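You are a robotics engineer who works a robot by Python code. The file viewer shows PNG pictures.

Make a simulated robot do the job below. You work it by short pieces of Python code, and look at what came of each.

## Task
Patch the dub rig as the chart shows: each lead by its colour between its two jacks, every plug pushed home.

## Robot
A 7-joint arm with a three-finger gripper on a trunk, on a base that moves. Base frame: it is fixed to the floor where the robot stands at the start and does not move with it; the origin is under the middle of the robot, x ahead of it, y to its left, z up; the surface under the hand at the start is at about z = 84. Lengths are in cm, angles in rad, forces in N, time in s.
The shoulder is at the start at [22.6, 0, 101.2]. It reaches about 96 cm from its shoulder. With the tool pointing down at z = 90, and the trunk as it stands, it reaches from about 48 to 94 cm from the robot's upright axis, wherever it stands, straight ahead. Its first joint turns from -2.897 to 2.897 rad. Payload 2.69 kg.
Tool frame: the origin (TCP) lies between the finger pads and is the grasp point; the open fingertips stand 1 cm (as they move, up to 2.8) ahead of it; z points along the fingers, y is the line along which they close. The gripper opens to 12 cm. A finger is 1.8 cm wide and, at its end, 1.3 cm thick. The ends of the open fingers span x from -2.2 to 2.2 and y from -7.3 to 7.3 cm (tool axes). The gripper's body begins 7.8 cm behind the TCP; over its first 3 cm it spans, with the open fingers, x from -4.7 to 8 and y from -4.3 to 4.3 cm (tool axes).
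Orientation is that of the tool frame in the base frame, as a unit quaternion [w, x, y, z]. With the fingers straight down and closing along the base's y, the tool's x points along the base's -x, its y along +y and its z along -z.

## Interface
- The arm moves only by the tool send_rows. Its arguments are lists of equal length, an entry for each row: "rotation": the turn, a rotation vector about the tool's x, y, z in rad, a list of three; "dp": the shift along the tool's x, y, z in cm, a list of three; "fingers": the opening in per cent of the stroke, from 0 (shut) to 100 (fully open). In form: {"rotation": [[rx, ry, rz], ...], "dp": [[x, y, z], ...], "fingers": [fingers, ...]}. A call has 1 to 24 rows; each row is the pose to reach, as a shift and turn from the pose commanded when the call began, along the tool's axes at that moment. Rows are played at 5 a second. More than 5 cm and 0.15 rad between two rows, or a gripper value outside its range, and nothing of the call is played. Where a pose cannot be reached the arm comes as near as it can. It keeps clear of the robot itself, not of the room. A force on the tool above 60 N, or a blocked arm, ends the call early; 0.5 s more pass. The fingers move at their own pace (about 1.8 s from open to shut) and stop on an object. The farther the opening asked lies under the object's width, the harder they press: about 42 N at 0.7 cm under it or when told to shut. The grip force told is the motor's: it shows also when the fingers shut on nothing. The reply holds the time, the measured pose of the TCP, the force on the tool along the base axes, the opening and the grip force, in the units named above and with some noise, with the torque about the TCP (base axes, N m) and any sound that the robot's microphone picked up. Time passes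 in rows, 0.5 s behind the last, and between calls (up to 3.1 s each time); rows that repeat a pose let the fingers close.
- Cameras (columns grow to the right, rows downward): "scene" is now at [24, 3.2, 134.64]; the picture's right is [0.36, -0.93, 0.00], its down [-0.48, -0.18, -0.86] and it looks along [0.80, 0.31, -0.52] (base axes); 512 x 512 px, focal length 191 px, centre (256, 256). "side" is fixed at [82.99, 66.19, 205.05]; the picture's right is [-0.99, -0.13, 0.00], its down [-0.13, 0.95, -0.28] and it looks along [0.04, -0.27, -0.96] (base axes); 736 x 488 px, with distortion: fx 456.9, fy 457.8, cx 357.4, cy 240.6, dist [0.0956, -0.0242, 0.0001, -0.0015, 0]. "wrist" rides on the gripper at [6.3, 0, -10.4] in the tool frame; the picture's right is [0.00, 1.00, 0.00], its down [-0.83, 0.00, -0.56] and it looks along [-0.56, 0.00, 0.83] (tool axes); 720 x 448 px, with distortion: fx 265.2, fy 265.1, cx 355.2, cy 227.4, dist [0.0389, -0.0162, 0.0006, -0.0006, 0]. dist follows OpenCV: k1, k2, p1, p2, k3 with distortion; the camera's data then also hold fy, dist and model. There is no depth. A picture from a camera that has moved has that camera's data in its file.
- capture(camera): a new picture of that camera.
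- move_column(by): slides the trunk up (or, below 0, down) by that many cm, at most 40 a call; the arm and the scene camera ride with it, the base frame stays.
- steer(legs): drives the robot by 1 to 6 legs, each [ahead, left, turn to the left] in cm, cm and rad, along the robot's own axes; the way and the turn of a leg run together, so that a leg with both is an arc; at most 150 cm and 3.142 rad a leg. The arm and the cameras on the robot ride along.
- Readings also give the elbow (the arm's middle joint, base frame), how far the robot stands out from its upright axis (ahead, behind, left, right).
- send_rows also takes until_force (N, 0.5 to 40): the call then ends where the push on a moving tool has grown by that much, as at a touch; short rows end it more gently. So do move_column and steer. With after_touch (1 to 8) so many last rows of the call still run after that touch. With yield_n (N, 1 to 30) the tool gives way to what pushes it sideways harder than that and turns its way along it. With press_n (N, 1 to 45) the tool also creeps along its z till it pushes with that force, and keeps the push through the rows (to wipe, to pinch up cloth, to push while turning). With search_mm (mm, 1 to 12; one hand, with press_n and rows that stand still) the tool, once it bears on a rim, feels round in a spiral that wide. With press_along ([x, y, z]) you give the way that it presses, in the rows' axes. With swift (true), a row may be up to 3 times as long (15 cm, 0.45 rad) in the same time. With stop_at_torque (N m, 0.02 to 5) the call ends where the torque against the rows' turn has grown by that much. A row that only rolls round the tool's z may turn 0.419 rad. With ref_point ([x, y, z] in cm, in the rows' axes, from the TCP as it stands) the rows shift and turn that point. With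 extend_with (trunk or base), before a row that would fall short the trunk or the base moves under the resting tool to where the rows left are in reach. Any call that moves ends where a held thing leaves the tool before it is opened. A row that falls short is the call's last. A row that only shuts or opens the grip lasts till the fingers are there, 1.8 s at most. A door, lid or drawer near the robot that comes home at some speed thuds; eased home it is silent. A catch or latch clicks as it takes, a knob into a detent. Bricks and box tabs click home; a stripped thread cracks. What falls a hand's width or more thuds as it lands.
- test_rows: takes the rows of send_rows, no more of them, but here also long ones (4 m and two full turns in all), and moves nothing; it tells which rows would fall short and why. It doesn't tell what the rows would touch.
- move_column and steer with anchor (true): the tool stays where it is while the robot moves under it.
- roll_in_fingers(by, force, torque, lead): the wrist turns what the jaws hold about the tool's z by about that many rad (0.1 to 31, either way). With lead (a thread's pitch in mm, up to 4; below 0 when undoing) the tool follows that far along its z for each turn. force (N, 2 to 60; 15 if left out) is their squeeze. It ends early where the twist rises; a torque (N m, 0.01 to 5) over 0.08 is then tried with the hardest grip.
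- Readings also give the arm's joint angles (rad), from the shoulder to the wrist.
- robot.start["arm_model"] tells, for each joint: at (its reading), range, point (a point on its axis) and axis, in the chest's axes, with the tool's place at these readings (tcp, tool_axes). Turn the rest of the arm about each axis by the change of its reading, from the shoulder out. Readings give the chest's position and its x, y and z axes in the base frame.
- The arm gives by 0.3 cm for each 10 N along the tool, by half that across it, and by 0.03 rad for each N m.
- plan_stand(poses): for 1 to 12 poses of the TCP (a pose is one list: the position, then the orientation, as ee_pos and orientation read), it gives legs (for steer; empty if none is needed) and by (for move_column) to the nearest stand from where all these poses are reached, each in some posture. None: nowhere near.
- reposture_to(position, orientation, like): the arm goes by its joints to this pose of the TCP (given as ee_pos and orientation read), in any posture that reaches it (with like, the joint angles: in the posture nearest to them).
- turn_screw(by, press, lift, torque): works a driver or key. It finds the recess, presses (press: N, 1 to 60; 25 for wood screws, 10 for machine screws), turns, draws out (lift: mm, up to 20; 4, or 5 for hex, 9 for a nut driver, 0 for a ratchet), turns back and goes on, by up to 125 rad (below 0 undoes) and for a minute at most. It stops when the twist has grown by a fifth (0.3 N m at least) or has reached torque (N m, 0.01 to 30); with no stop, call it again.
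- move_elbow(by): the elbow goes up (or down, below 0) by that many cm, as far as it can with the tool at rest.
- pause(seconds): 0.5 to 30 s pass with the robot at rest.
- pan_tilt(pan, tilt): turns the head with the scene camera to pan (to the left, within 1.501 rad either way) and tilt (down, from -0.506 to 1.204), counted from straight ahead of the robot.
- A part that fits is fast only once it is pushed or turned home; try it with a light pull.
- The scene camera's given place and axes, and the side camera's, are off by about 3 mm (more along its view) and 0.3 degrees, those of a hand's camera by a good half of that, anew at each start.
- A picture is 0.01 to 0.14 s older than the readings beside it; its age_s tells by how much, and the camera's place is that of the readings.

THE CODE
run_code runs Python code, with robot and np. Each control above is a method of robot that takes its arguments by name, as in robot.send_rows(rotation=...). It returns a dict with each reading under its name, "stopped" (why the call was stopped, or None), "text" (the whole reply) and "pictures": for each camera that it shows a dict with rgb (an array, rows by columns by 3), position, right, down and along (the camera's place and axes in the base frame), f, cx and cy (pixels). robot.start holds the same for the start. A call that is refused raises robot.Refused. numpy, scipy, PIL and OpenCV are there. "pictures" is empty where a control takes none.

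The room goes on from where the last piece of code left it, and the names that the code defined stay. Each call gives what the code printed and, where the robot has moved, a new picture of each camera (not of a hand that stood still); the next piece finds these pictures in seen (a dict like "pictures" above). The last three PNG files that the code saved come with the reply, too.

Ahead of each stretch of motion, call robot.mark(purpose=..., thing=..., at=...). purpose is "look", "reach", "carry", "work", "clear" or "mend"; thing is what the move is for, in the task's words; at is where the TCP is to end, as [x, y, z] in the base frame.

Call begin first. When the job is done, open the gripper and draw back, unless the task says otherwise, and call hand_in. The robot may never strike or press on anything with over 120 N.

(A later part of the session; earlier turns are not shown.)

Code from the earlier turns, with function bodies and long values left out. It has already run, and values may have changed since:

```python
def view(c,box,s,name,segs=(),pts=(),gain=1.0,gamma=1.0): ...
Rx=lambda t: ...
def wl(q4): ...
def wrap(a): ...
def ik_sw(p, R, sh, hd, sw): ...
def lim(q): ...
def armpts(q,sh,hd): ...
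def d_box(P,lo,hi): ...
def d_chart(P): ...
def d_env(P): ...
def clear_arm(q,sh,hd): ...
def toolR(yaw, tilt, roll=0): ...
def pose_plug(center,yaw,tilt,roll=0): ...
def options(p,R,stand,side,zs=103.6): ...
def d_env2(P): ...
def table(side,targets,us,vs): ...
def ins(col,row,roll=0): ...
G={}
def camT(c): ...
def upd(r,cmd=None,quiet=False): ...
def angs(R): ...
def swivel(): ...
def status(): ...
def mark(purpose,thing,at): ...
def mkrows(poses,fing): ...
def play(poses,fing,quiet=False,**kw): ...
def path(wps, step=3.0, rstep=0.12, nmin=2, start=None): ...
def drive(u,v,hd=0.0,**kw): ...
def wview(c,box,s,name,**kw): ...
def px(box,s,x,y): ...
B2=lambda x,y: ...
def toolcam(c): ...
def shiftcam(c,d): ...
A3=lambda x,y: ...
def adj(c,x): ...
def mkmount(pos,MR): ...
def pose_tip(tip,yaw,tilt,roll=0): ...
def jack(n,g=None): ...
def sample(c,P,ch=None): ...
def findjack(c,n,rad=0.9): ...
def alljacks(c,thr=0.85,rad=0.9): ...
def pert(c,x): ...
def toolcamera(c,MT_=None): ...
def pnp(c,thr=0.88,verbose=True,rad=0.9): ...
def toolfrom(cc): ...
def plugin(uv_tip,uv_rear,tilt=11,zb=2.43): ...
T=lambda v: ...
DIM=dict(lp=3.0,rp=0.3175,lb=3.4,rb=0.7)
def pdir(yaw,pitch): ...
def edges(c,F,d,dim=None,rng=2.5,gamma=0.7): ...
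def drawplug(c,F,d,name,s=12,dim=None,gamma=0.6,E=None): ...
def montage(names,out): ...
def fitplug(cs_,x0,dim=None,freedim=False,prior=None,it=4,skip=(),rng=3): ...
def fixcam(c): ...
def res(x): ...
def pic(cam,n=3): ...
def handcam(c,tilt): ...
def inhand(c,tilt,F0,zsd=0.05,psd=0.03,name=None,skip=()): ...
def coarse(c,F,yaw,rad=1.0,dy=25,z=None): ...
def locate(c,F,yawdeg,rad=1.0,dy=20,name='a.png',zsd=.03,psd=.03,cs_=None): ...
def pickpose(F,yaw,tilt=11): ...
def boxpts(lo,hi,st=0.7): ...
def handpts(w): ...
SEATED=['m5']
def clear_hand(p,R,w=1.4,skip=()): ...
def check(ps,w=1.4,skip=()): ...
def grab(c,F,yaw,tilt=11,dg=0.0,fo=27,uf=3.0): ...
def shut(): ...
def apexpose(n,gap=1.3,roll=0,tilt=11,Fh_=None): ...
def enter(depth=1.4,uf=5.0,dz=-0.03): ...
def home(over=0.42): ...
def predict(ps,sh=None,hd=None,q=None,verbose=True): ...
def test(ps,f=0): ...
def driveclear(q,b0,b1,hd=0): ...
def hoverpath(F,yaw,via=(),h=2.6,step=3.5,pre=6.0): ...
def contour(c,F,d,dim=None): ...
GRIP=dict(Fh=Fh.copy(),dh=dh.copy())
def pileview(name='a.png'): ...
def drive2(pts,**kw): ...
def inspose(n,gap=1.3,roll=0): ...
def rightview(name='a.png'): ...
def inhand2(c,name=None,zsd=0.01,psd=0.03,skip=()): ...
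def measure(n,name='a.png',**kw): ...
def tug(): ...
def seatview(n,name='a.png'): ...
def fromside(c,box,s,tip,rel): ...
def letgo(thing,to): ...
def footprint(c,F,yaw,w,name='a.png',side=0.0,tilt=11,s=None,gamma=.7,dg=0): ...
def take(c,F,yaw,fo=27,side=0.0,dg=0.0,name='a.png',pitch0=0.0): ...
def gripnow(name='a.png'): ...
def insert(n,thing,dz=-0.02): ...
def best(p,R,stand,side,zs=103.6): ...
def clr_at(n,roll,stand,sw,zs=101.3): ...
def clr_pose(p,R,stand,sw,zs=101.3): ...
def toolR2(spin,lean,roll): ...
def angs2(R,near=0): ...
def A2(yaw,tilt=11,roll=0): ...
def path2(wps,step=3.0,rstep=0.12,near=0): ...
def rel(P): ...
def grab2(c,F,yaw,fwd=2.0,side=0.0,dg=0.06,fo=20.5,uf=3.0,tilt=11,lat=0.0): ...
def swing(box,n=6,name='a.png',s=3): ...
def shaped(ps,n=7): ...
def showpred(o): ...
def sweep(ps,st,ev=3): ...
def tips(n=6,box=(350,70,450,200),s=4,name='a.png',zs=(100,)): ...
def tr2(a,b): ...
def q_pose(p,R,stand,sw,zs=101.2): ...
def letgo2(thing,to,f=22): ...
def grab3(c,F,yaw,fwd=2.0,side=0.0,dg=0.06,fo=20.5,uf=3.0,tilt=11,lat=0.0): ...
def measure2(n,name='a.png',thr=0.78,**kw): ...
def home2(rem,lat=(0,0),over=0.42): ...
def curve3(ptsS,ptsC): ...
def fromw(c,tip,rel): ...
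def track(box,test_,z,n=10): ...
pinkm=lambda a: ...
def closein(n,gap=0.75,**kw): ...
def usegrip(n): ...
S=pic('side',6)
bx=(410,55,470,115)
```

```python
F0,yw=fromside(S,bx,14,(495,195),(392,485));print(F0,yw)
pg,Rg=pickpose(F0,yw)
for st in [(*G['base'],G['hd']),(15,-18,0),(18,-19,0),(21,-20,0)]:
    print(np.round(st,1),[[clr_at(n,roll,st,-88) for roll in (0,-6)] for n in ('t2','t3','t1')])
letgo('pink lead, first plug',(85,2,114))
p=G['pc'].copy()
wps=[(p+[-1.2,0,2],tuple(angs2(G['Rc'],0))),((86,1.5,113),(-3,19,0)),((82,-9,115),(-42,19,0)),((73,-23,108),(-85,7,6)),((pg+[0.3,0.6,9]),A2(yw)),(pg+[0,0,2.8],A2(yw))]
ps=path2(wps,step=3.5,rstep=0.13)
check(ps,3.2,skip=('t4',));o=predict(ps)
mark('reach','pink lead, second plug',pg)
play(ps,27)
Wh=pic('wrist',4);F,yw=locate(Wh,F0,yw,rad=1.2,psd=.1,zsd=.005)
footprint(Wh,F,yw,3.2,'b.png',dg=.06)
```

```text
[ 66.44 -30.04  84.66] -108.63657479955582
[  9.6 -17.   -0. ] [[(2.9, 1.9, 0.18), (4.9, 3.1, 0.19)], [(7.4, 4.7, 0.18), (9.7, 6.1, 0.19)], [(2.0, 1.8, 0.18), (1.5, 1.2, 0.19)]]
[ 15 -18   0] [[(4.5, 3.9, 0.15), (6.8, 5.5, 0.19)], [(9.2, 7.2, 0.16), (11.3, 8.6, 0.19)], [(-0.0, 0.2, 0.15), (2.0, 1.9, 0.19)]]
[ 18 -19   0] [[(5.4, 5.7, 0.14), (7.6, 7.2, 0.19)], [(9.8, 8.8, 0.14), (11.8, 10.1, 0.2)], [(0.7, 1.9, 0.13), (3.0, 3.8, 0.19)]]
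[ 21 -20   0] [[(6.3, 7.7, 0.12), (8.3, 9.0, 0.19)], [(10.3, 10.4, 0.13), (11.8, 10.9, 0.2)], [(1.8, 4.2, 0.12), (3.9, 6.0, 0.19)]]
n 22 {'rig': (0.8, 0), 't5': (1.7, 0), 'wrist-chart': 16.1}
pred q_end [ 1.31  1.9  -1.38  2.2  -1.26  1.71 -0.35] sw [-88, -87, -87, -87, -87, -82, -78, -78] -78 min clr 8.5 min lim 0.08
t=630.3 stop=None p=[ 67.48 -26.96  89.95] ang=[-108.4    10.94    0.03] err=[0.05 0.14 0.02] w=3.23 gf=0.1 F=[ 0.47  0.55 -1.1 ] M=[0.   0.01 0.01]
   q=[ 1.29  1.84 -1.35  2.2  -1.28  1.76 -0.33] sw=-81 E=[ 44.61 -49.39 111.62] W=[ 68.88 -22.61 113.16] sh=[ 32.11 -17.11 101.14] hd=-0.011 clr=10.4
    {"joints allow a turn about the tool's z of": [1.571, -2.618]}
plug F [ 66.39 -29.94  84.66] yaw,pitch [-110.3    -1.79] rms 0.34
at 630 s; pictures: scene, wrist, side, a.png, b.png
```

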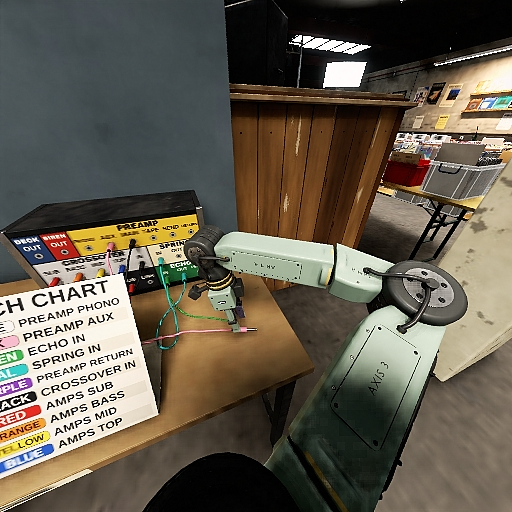

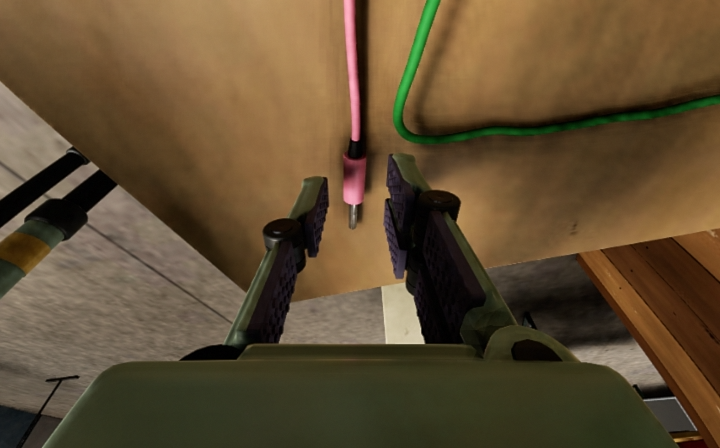

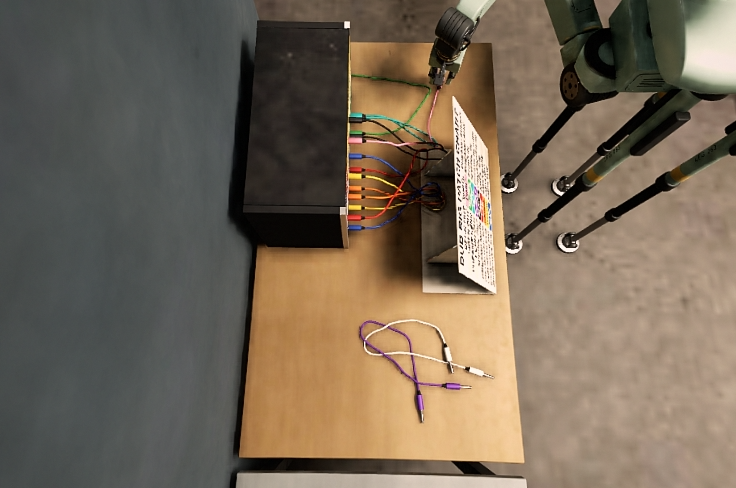

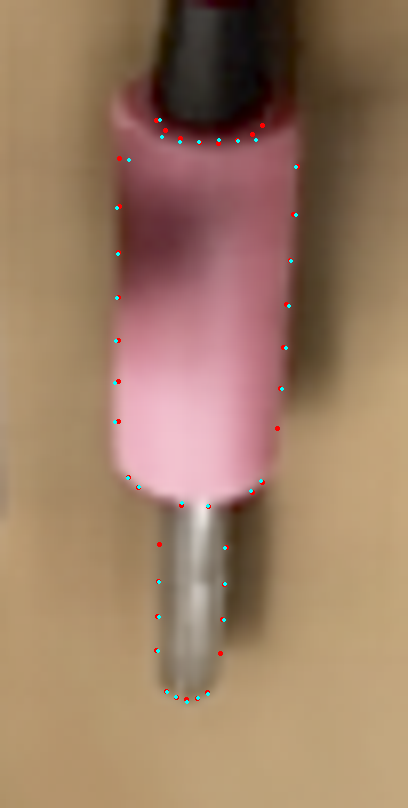

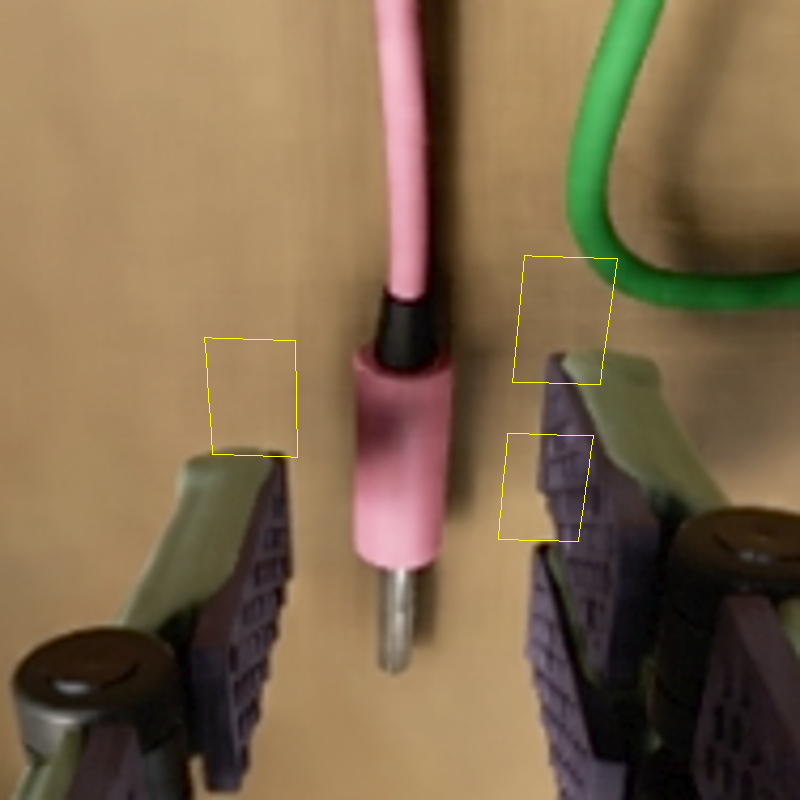

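```python
print(take(Wh,F,yw,fo=21,side=-0.15,dg=.06),GRIP)
```

```text
delta [-0.25  0.09 -2.82]
touch [ 67.21 -26.86  87.21] [-0.18  1.03  0.5 ]
t=634.3 stop=None p=[ 67.21 -26.86  87.2 ] ang=[-110.76   11.02   -0.12] err=[0.   0.   0.12] w=1.43 gf=41.8 F=[0.15 0.39 2.5 ] M=[ 0.02 -0.04  0.  ]
   q=[ 1.29  1.82 -1.42  2.23 -1.33  1.72 -0.27] sw=-81 E=[ 44.79 -49.66 110.5 ] W=[ 68.71 -22.52 110.29] sh=[ 32.1  -17.1  101.14] hd=-0.011 clr=10.1
    {"joints allow a turn about the tool's z of": [1.92, -2.793]}
in hand: F [-2.51 -0.03  2.89] yaw,pitch [-0.46 -0.81] dz 0.0 rms 0.16
True {'Fh': array([-2.51, -0.03,  2.89]), 'dh': array([-0.98, -0.01,  0.2 ])}
at 634 s; pictures: scene, wrist, side, a.png
```

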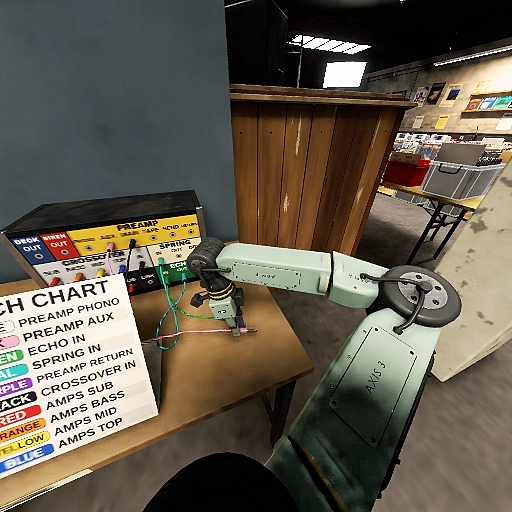

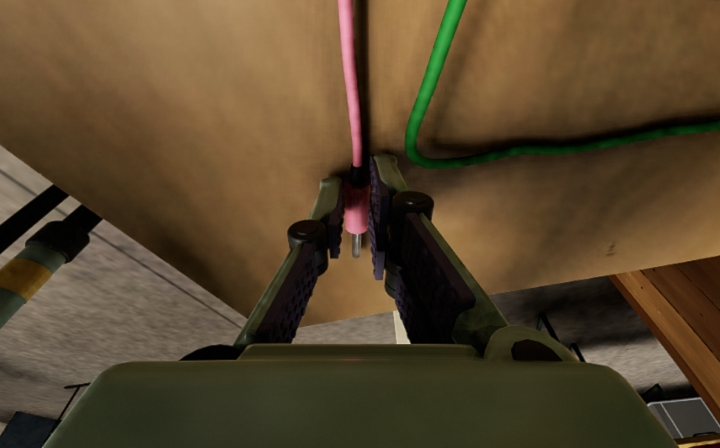

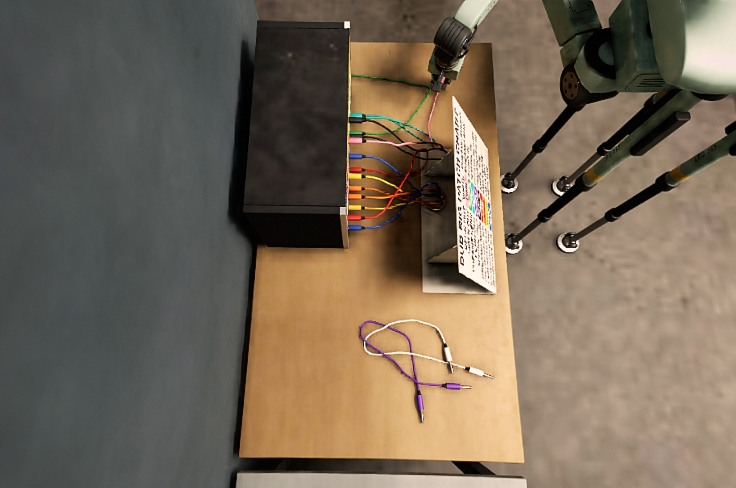

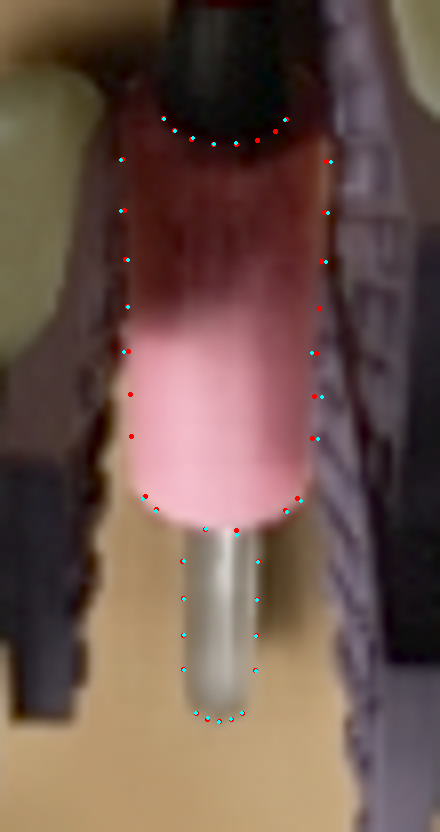

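```python
pt,at=inspose('t2',1.7,-10)
p=G['pc'].copy();a0=angs(G['Rc'])
ps=path([(p+[0.3,0.5,3],tuple(a0)),((72,-24,100),(-72,13,0)),((80,-15,113),(-25,20,-2)),((83.5,-2,116),(-4,21,-6)),((85.3,11,113),(2,16,-10)),(pt,at)],step=3.5,rstep=0.14)
check(ps);o=predict(ps);showpred(o)
R=toolR(*np.radians(at))
print([[clr_pose(pt+[x,0,0],R,(*G['base'],G['hd']),-sw) for sw in (80,90,100)] for x in (0,4.7)])
```

```text
n 24 {'rig': (4.9, 23), 'chart': (5.7, 9), 'wrist-chart': 15.3}
pred q_end [ 0.18  1.95 -1.28  1.25 -1.4   1.71 -1.98] sw [-81, -84, -87, -88, -90, -90] -90 min clr 4.7 min lim 0.05
sw [-81, -81, -81, -82, -84, -85, -87, -87, -87, -87, -87, -87, -88, -90, -90, -90, -90, -90, -90, -90, -90, -90, -90, -90]
clr [10.0, 9.8, 9.9, 10.1, 10.4, 10.8, 11.5, 12.4, 13.6, 15.0, 16.4, 17.9, 18.7, 18.6, 18.2, 17.4, 16.4, 14.9, 13.2, 11.3, 9.3, 7.1, 5.5, 4.7]
q5 [-1.3, -1.3, -1.2, -1.2, -1.3, -1.3, -1.3, -1.3, -1.3, -1.3, -1.3, -1.3, -1.4, -1.4, -1.4, -1.4, -1.4, -1.4, -1.4, -1.4, -1.4, -1.4, -1.4, -1.4]
lim [0.27, 0.23, 0.2, 0.16, 0.13, 0.1, 0.08, 0.06, 0.06, 0.05, 0.06, 0.08, 0.09, 0.1, 0.12, 0.11, 0.1, 0.1, 0.11, 0.11, 0.12, 0.15, 0.19, 0.21]
[[(10.6, 6.7, 0.11, 0.21), (8.7, 4.7, 0.21, 0.18), (6.8, 2.8, 0.2, 0.14)], [(7.6, 5.2, 0.12, 0.11), (6.0, 3.5, 0.21, 0.09), (4.4, 1.8, 0.22, 0.07)]]
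at 634 s; pictures: none, as the robot has not moved
```

```python
mark('carry','pink lead, second plug',pt)
play(ps,0)
m=measure2('t2',thr=0.85,skip=('bs',));usegrip('t2')
```

```text
t=639.7 stop=None p=[ 85.87  12.82 107.16] ang=[ -0.24  11.44 -10.2 ] err=[ 0.03 -0.22 -0.01] w=1.43 gf=42.3 F=[-0.16  0.32 -0.6 ] M=[0.02 0.02 0.02]
   q=[ 0.18  1.95 -1.28  1.25 -1.4   1.71 -1.98] sw=-90 E=[ 65.28 -20.22 115.48] W=[ 81.22   8.89 129.87] sh=[ 32.23 -17.2  101.1 ] hd=-0.011 clr=4.7
    {"joints allow a turn about the tool's z of": [5.061, -0.873]}
pnp ['b5', 't2'] corr [ 0.03  0.04 -0.02] [-0.1  -0.05  0.06] rms px 0.03
in hand: F [-2.48 -0.07  2.89] yaw,pitch [-1.26 -0.76] was [-2.51 -0.03  2.89] [-0.46 -0.81] rms 0.26
tool [ 85.88  13.   107.08] [  0.21  11.69 -10.29] jack-apex [1.7  0.08 0.11] plug yaw,pitch [-1.03 -0.3 ]
m [ 1.67 -0.    0.1 ]
at 640 s; pictures: scene, wrist, side, a.png
```

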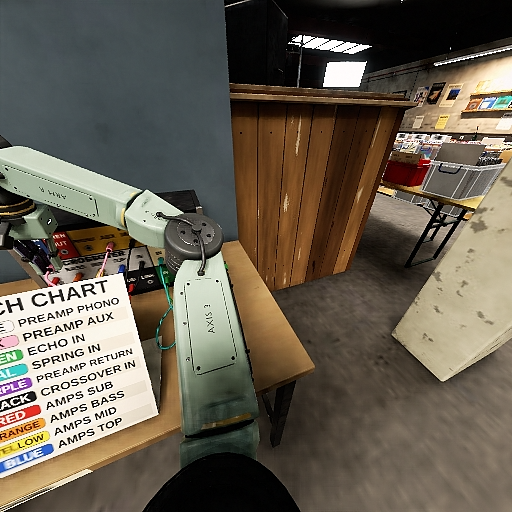

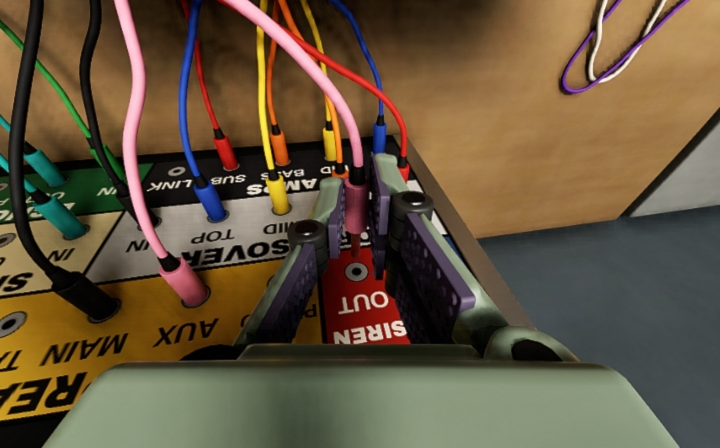

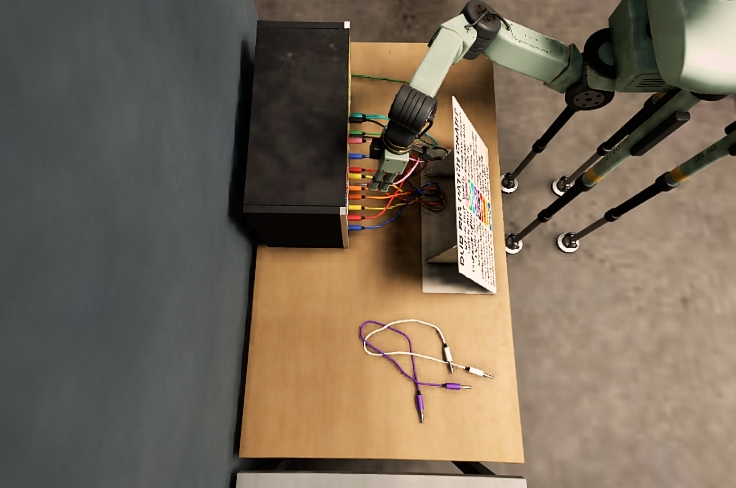

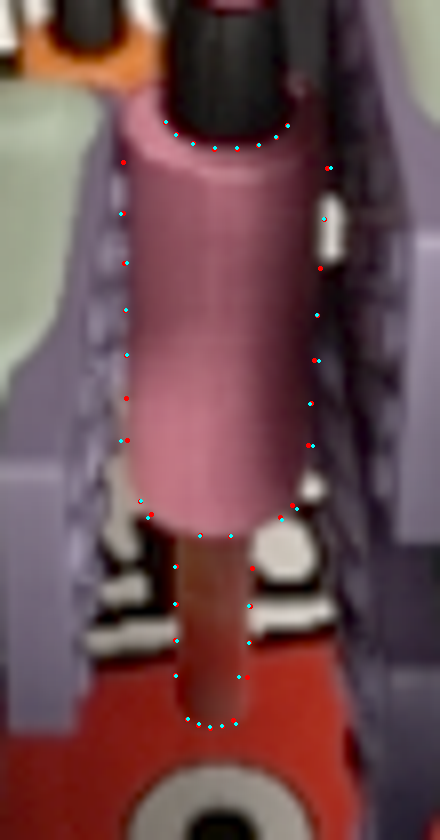

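```python
G['m']=np.array([1.69,0.07,0.11])
print(insert('t2','pink lead, second plug',dz=0.0));status()
```

```text
enter: stopped None depth 1.0 F [-2.34 -2.74 -0.3 ] M [-0.05  0.04 -0.08] None
home: stopped None short -0.22 F [-12.85  -5.51  -0.5 ] M [-0.17  0.31 -0.12] heard snap
tug: F [ 1.44 -4.8   0.  ] moved -0.03 None
barrel front - jack [0.03 0.04 0.04]
True
t=644.8 stop=None p=[ 90.74  12.91 107.23] ang=[ -0.37  11.42 -10.1 ] err=[ 0.35 -0.2  -0.05] w=1.43 gf=42.0 F=[ 1.44 -4.8   0.  ] M=[-0.07  0.05 -0.01]
   q=[ 0.08  1.95 -1.33  1.01 -1.43  1.72 -2.13] sw=-91 E=[ 65.51 -16.99 115.21] W=[ 85.96   8.98 129.89] sh=[ 32.25 -17.27 100.99] hd=-0.011 clr=3.2
    {"joints allow a turn about the tool's z of": [5.061, -0.873]}
at 645 s; pictures: scene, wrist, side, a.png
```

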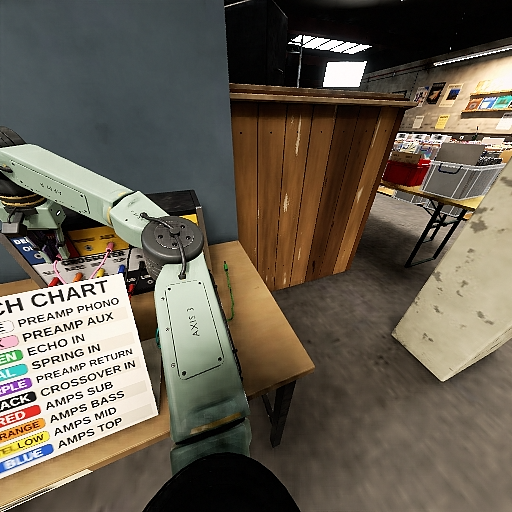

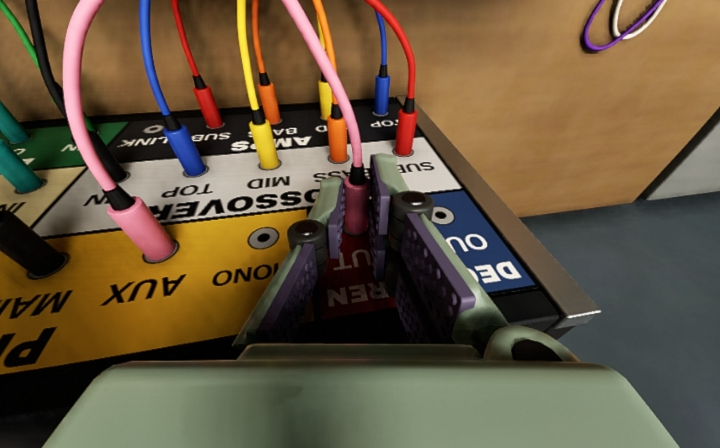

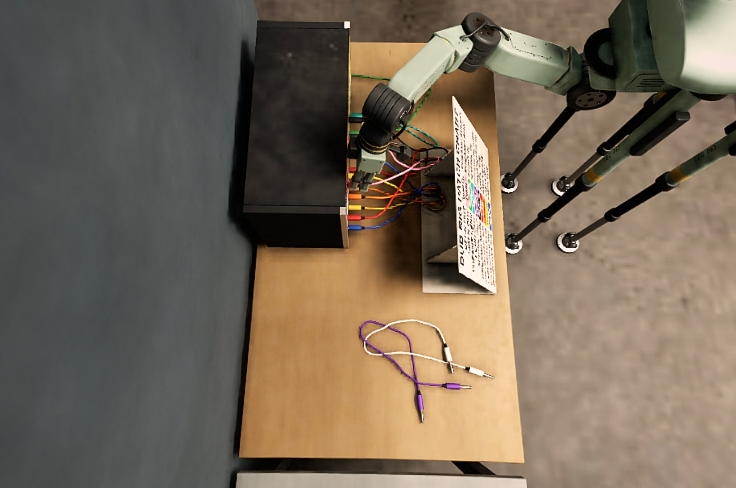

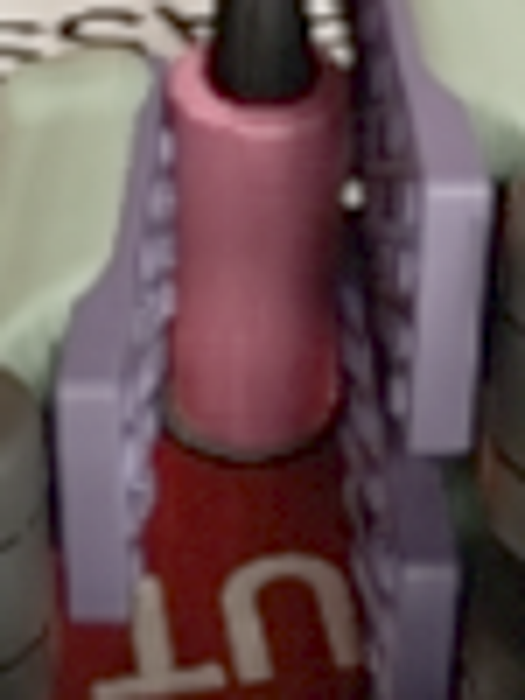

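```python
S=pic('side',6);bx=(430,335,505,400);view(S,bx,13,'a.png',gamma=0.9);pileview('b.png')
```

```text
at 645 s; pictures: a.png, b.png
```

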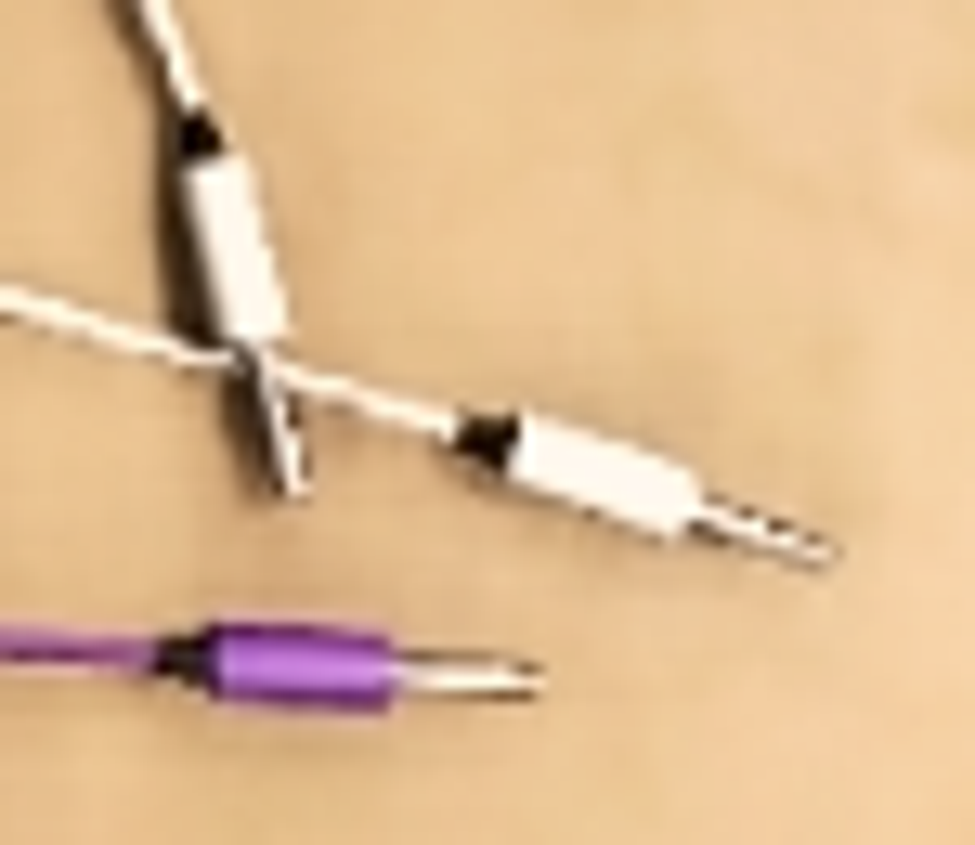

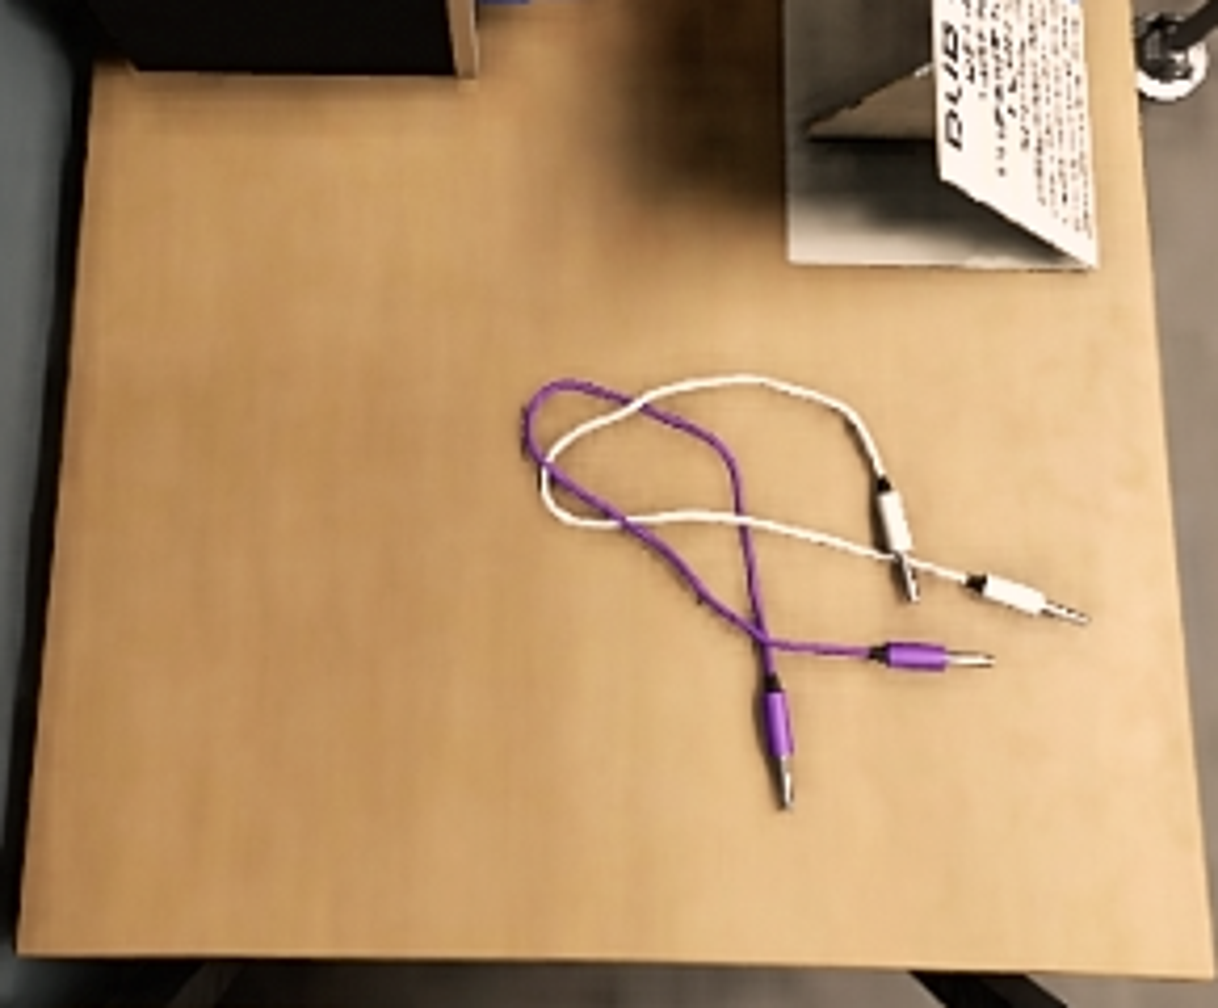

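```python
F0,yw=fromside(S,bx,13,(838,556),(455,432));yw=yw-360 if yw>0 else yw;print(F0,yw)
pg,Rg=pickpose(F0,yw);print(pg,A2(yw))
for st in [(6,66),(9,66),(9,70),(12,70),(9,62)]:
    print(st,[clr_pose(pg,Rg,(*st,0),-sw) for sw in (70,85,100)])
p=G['pc'].copy();a0=tuple(angs2(G['Rc'],0))
def plan_trip(wps,st,wpsb,near):
    ps=path2(wps,step=3.5,rstep=0.13);check(ps,3.2,skip=(SEATED[-1],));o=predict(ps)
    driveclear(o[-1][0],G['base'],st)
    pe=ps[-1][0]+np.r_[np.array(st)-G['base'],0]
    sv=(G['pc'],G['Rc']);G['pc'],G['Rc']=pe,ps[-1][1]
    psb=path2(wpsb,step=3.5,rstep=0.13,near=near);G['pc'],G['Rc']=sv
    check(psb,3.2);ob=predict(psb,sh=np.array([st[0]+22.6,st[1],101]),hd=0,q=o[-1][0]);showpred(ob)
    return ps
wps=[(p+[-1.3,-0.3,2],a0),((86,11,113.5),(-4,18,-8)),((82.5,-2,117),(-40,25,-3)),((79,-15,118),(-80,26,2)),((78,-27,118),(-115,24,4))]
wpsb=[((70,57,104),(-160,4,7)),(pg+[0.6,0,8],A2(yw)),(pg+[0,0,2.8],A2(yw))]
ps=plan_trip(wps,(9,66),wpsb,-115)
```

```text
[59.36 55.51 84.66] -196.07900354091214
[62.34 54.65 87.13] (np.float64(-196.36398437866643), np.float64(-10.564639127265673), np.float64(-3.0816045105247465))
(6, 66) [(21.9, 11.2, 0.18, 1.43), (20.0, 9.9, 0.31, 1.41), (14.0, 8.4, 0.09, 1.36)]
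(9, 66) [(19.6, 11.1, 0.18, 1.51), (19.6, 9.7, 0.31, 1.48), (13.6, 8.1, 0.09, 1.43)]
(9, 70) [(19.6, 12.0, 0.18, 1.58), (19.6, 11.0, 0.29, 1.55), (15.2, 9.7, 0.07, 1.5)]
(12, 70) [(17.5, 12.0, 0.18, 1.67), (17.5, 10.9, 0.3, 1.63), (14.9, 9.6, 0.07, 1.58)]
(9, 62) [(19.6, 10.0, 0.18, 1.43), (17.1, 8.2, 0.31, 1.4), (11.5, 6.3, 0.12, 1.34)]
n 19 {'rig': (1.2, 0), 'wrist-chart': 25.5}
pred q_end [ 1.2   2.05 -0.9   1.67 -1.29  1.83 -0.48] sw [-91, -85, -84, -84, -85, -90, -93] -93 min clr 4.0 min lim 0.03
drive clearance arm/hand [16.97  7.43]
n 16 {'wrist-chart': 18.2}
pred q_end [ 1.5   1.88 -1.37  2.19 -1.04  1.65  1.  ] sw [-93, -88, -85, -82, -79, -79, -79, -79] -79 min clr 11.1 min lim 0.13
sw [-93, -91, -88, -87, -85, -84, -82, -81, -79, -79, -79, -79, -79, -79, -79, -79]
clr [18.4, 18.1, 18.2, 17.9, 17.6, 17.3, 17.0, 16.8, 16.7, 16.1, 15.5, 14.6, 13.3, 12.3, 11.5, 11.1]
q5 [-1.3, -1.3, -1.2, -1.2, -1.2, -1.2, -1.1, -1.1, -1.1, -1.0, -1.0, -1.0, -0.9, -1.0, -1.0, -1.0]
lim [0.13, 0.14, 0.13, 0.14, 0.15, 0.15, 0.15, 0.15, 0.15, 0.16, 0.17, 0.18, 0.21, 0.24, 0.27, 0.29]
at 645 s; pictures: none, as the robot has not moved
```

```python
letgo('pink lead, second plug',(86,11,113.5))
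p=G['pc'].copy();wps[0]=(p+[-1.3,-0.3,2],a0)
ps=path2(wps,step=3.5,rstep=0.13)
mark('reach','white lead, first plug',pg)
play(ps,27)
driveclear(G['q'],G['base'],(9,67))
drive(9,67,0)
psb=path2(wpsb,step=3.5,rstep=0.13,near=-115);check(psb,3.2);ob=predict(psb)
assert min(x[2] for x in ob)>5
play(psb,27)
Wh=pic('wrist',4);F,yw=locate(Wh,F0,yw,rad=1.2,psd=.1,zsd=.005)
footprint(Wh,F,yw,3.2,'b.png',dg=.06)
```

```text
t=649.8 stop=None p=[ 78.09 -27.17 117.91] ang=[-115.63   -6.99  -23.13] err=[ 0.09 -0.17 -0.09] w=3.2 gf=0.0 F=[ 0.01  0.1  -0.3 ] M=[ 0.02 -0.    0.02]
   q=[ 1.19  2.03 -0.89  1.67 -1.31  1.84 -0.48] sw=-94 E=[ 46.09 -45.21 119.18] W=[ 68.64 -25.45 139.41] sh=[ 32.14 -17.11 101.18] hd=-0.011 clr=19.1
    {"joints allow a turn about the tool's z of": [0.873, -2.443]}
drive clearance arm/hand [16.52  7.67]
t=656.6 stop=None p=[ 78.03  57.52 117.89] ang=[-115.11   -6.75  -23.36] err=[0. 0. 0.] w=3.2 gf=0.0 F=[0.54 0.34 0.7 ] M=[ 0.03 -0.02  0.02]
   q=[ 1.19  2.03 -0.9   1.67 -1.31  1.84 -0.48] sw=-94 E=[ 46.08  39.   119.19] W=[ 68.53  58.9  139.4 ] sh=[ 31.96  67.02 101.19] hd=-0.005 clr=18.1
n 16 {'wrist-chart': 18.2}
pred q_end [ 1.52  1.86 -1.37  2.19 -1.06  1.67  0.98] sw [-92, -89, -86, -83, -80, -80, -80, -80] -80 min clr 11.3 min lim 0.13
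t=660.4 stop=None p=[62.39 54.68 90.  ] ang=[164.07  11.06   0.04] err=[0.05 0.03 0.07] w=3.2 gf=0.0 F=[-0.41 -0.05 -0.3 ] M=[0.02 0.01 0.  ]
   q=[ 1.52  1.86 -1.36  2.19 -1.06  1.67  0.98] sw=-80 E=[ 36.91  32.91 112.13] W=[ 66.71  53.39 113.09] sh=[ 31.96  67.01 101.14] hd=-0.005 clr=11.3
    {"joints allow a turn about the tool's z of": [0.524, -4.014]}
plug F [59.13 55.47 84.66] yaw,pitch [-197.22   -2.65] rms 0.47
at 660 s; pictures: scene, wrist, side, a.png, b.png
```

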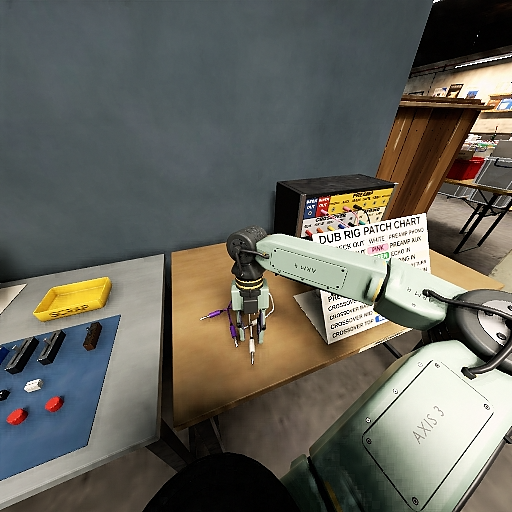

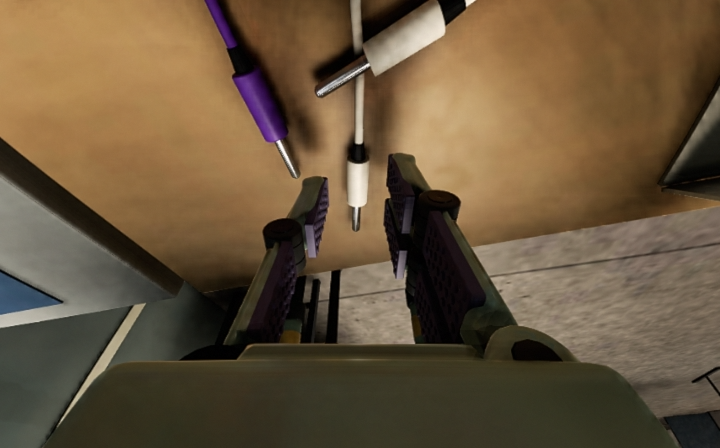

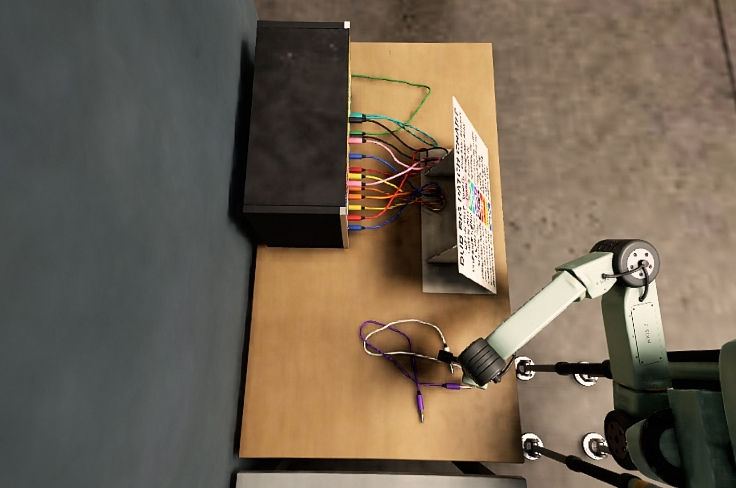

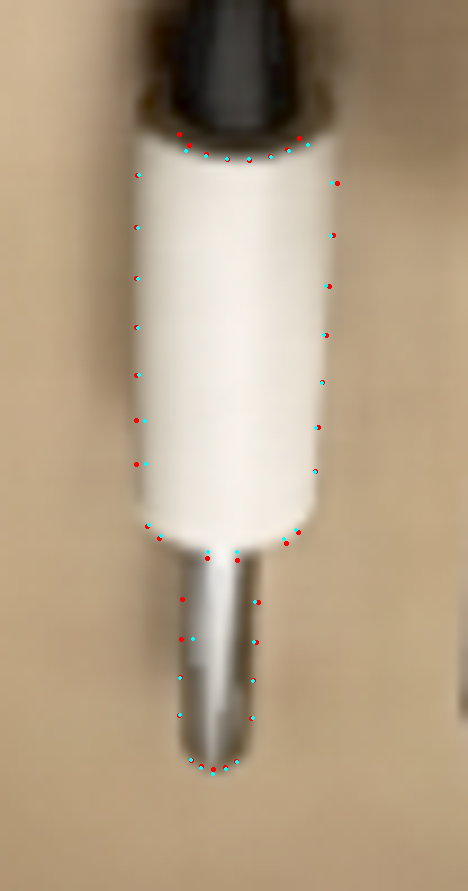

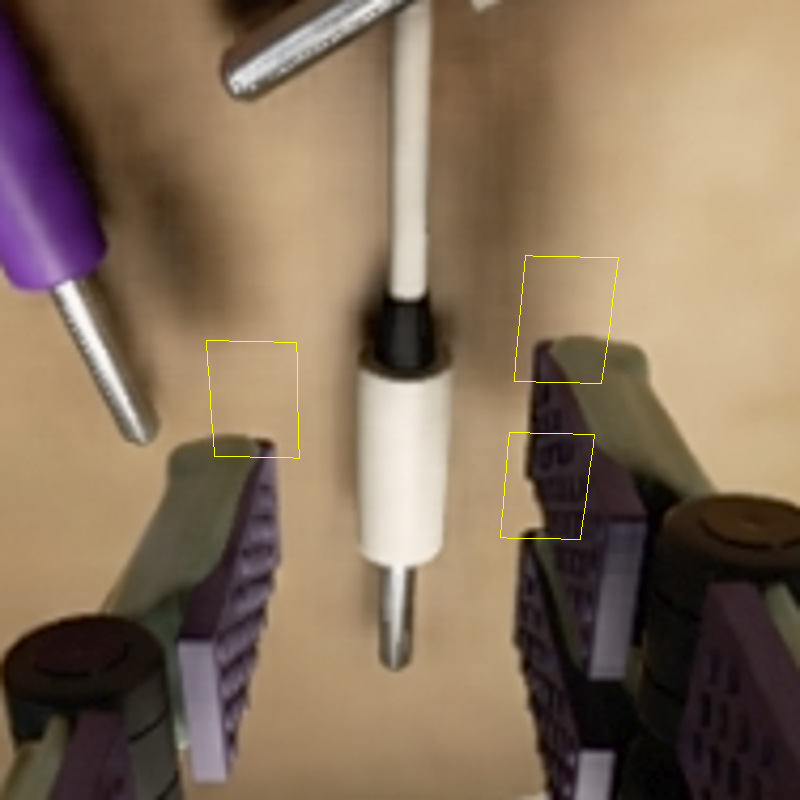

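```python
print(take(Wh,F,yw,fo=25,dg=.06),GRIP)
```

```text
delta [-0.16 -0.05 -2.67]
touch [62.12 54.61 87.25] [0.11 0.09 0.8 ]
t=664.7 stop=None p=[62.22 54.72 87.22] ang=[162.36  10.94  -0.11] err=[0.09 0.11 0.1 ] w=1.46 gf=41.7 F=[0.82 0.1  2.8 ] M=[-0.01  0.04  0.02]
   q=[ 1.53  1.83 -1.43  2.22 -1.11  1.62  1.01] sw=-80 E=[ 36.77  32.62 110.96] W=[ 66.46  53.28 110.21] sh=[ 31.94  67.09 101.11] hd=-0.005 clr=10.5
    {"joints allow a turn about the tool's z of": [0.698, -4.014]}
in hand: F [-2.6  -0.03  2.91] yaw,pitch [-0.14 -1.13] dz 0.0 rms 0.18
True {'Fh': array([-2.6 , -0.03,  2.91]), 'dh': array([-0.98, -0.  ,  0.21])}
at 665 s; pictures: scene, wrist, side, a.png
```

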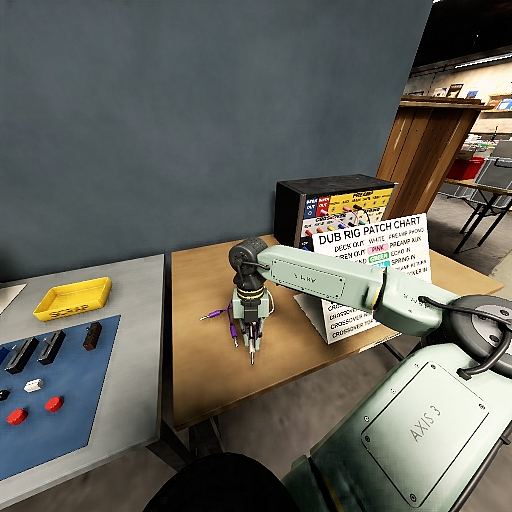

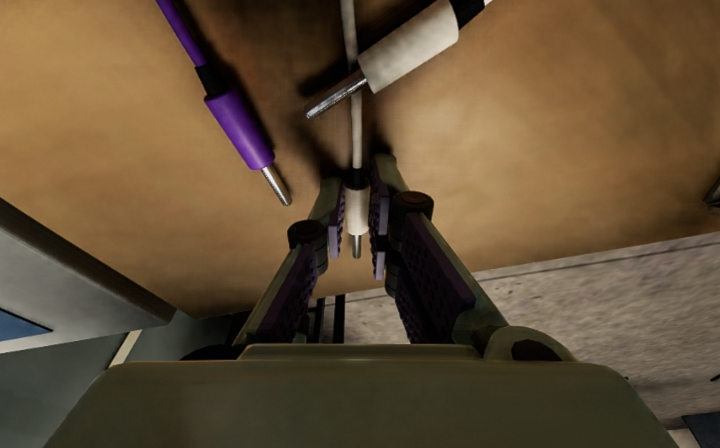

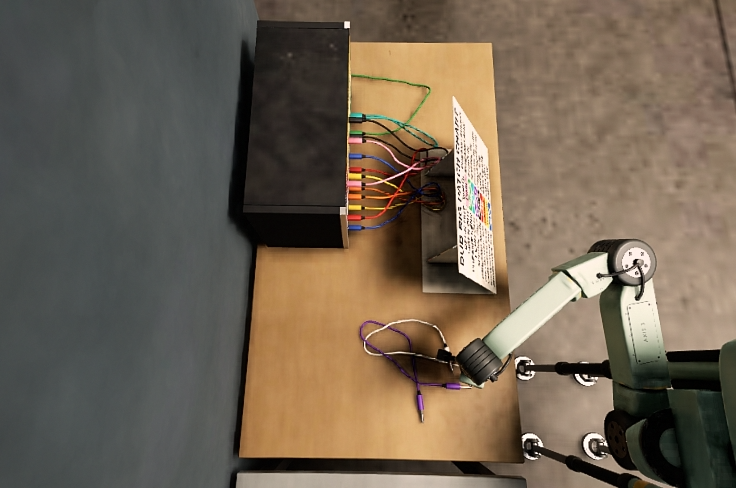

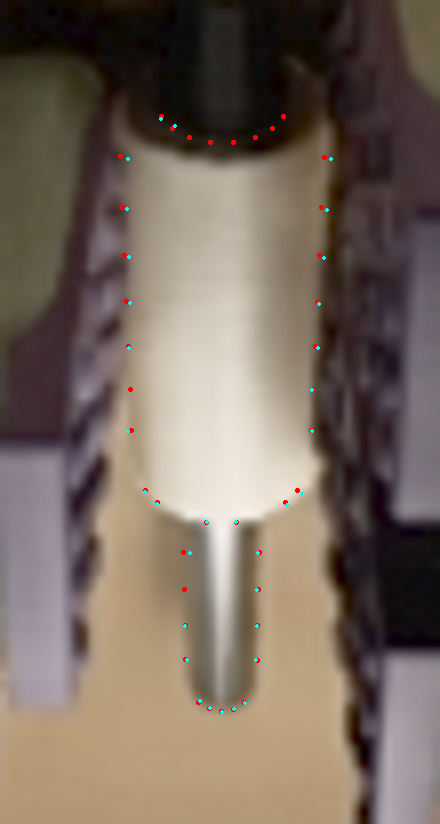

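```python
p=G['pc'].copy();a0=angs2(G['Rc'],-197);print(a0)
wps=[(p+[-0.3,0.8,3],tuple(a0)),((59,57.5,97),(-185,-6,-2)),((58,57,108),(-150,8,0)),((62,55,119),(-100,30,0)),((69,53,130),(-55,55,0)),((75,51,140),(-28,78,0))]
ps=path2(wps,step=3.5,rstep=0.145,near=-197)
check(ps);o=predict(ps);showpred(o);print(len(ps));print([np.round(angs(R)) for _,R in ps[::3]])
```

```text
[-197.95  -10.45   -3.24]
n 27 {'wrist-chart': 18.4}
pred q_end [ 1.31  1.85 -0.4   1.78 -1.77  1.49 -2.09] sw [-80, -87, -102, -111, -122, -129, -132] -132 min clr 11.2 min lim 0.02
sw [-80, -80, -81, -84, -87, -90, -93, -98, -102, -104, -105, -108, -111, -113, -116, -119, -122, -125, -126, -128, -129, -131, -132, -132, -132, -132, -132]
clr [11.2, 12.7, 15.3, 17.7, 19.2, 19.2, 19.2, 19.2, 19.2, 19.2, 19.2, 19.2, 19.2, 19.2, 19.2, 19.2, 19.2, 19.2, 19.2, 19.2, 19.2, 19.2, 19.2, 19.2, 19.2, 19.2, 19.2]
q5 [-1.1, -1.0, -1.0, -0.9, -0.9, -0.9, -0.9, -0.9, -0.9, -0.9, -0.9, -1.0, -1.0, -1.1, -1.1, -1.1, -1.2, -1.3, -1.3, -1.4, -1.4, -1.5, -1.6, -1.6, -1.7, -1.7, -1.8]
lim [0.32, 0.29, 0.28, 0.25, 0.19, 0.15, 0.12, 0.07, 0.03, 0.03, 0.04, 0.03, 0.02, 0.04, 0.04, 0.04, 0.05, 0.05, 0.08, 0.11, 0.15, 0.19, 0.25, 0.32, 0.31, 0.31, 0.31]
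27
[array([162.,  11.,  -0.]), array([175.,   6.,   1.]), array([-163.,   -3.,   -0.]), array([-141.,   -9.,   -8.]), array([-120.,  -11.,  -19.]), array([-97.,  -4., -32.]), array([-69.,  14., -41.]), array([-38.,  41., -42.]), array([-13.,  67., -33.])]
at 665 s; pictures: none, as the robot has not moved
```

```python
e1=tuple(angs2(toolR(*np.radians([-30,80,0])),-20));print(e1)
wps=[(p+[-0.3,0.8,3],tuple(a0)),((59.5,57.5,97),(-180,-3,-2)),((59,57,108),(-140,13,2)),((63,55,119),(-90,35,10)),((70,53,130),(-42,58,20)),((75,51,140),e1)]
ps=path2(wps,step=3.8,rstep=0.145,near=-197)
check(ps);o=predict(ps);showpred(o);print(len(ps))
pt,at=inspose('t3',1.7,0)
if len(o)==len(ps):
    mark('carry','white lead, first plug',pt)
    play(ps,0);pileview('a.png')
    C=pic('scene',4);view(C,(150,120,360,390),4.5,'b.png',gamma=0.8)
```

```text
(np.float64(-73.26042247261286), np.float64(58.525051110814516), np.float64(70.57459985931717))
n 31 {'wrist-chart': 18.4}
pred q_end [ 1.41  2.13 -0.6   1.85 -2.02  1.65 -2.12] sw [-80, -90, -105, -111, -119, -101, -90] -90 min clr 11.3 min lim 0.03
sw [-80, -80, -81, -84, -87, -90, -93, -96, -99, -102, -105, -105, -107, -108, -110, -111, -113, -114, -116, -117, -119, -119, -116, -110, -105, -101, -98, -95, -92, -90, -90]
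clr [11.3, 13.1, 15.8, 17.7, 19.2, 19.2, 19.2, 19.2, 19.2, 19.2, 19.2, 19.2, 19.2, 19.2, 19.2, 19.2, 19.2, 19.2, 19.2, 19.2, 19.2, 19.2, 19.2, 19.2, 19.2, 19.2, 19.2, 19.2, 19.2, 19.2, 19.2]
q5 [-1.1, -1.0, -1.0, -1.0, -0.9, -0.9, -0.9, -1.0, -1.0, -1.0, -1.0, -1.0, -1.1, -1.1, -1.2, -1.3, -1.3, -1.4, -1.4, -1.5, -1.5, -1.6, -1.6, -1.7, -1.8, -1.8, -1.9, -1.9, -1.9, -2.0, -2.0]
lim [0.31, 0.28, 0.27, 0.28, 0.24, 0.2, 0.16, 0.12, 0.09, 0.06, 0.03, 0.04, 0.03, 0.03, 0.03, 0.03, 0.04, 0.06, 0.08, 0.11, 0.13, 0.18, 0.22, 0.18, 0.14, 0.1, 0.08, 0.06, 0.04, 0.04, 0.04]
31
Traceback (most recent call last):
  File "code227", line 8, in <module>
    play(ps,0);pileview('a.png')
    ~~~~^^^^^^
  File "code8", line 36, in play
    ps=poses[i:i+24];r=robot.send_rows(**mkrows(ps,fing[i:i+24]),**kw);G['f']=fing[i:i+24][-1]
                       ~~~~~~~~~~~~~~~^^^^^^^^^^^^^^^^^^^^^^^^^^^^^^^^
Refused: row 13 steps farther than a row can; nothing moved
at 665 s; pictures: scene, wrist, side
```

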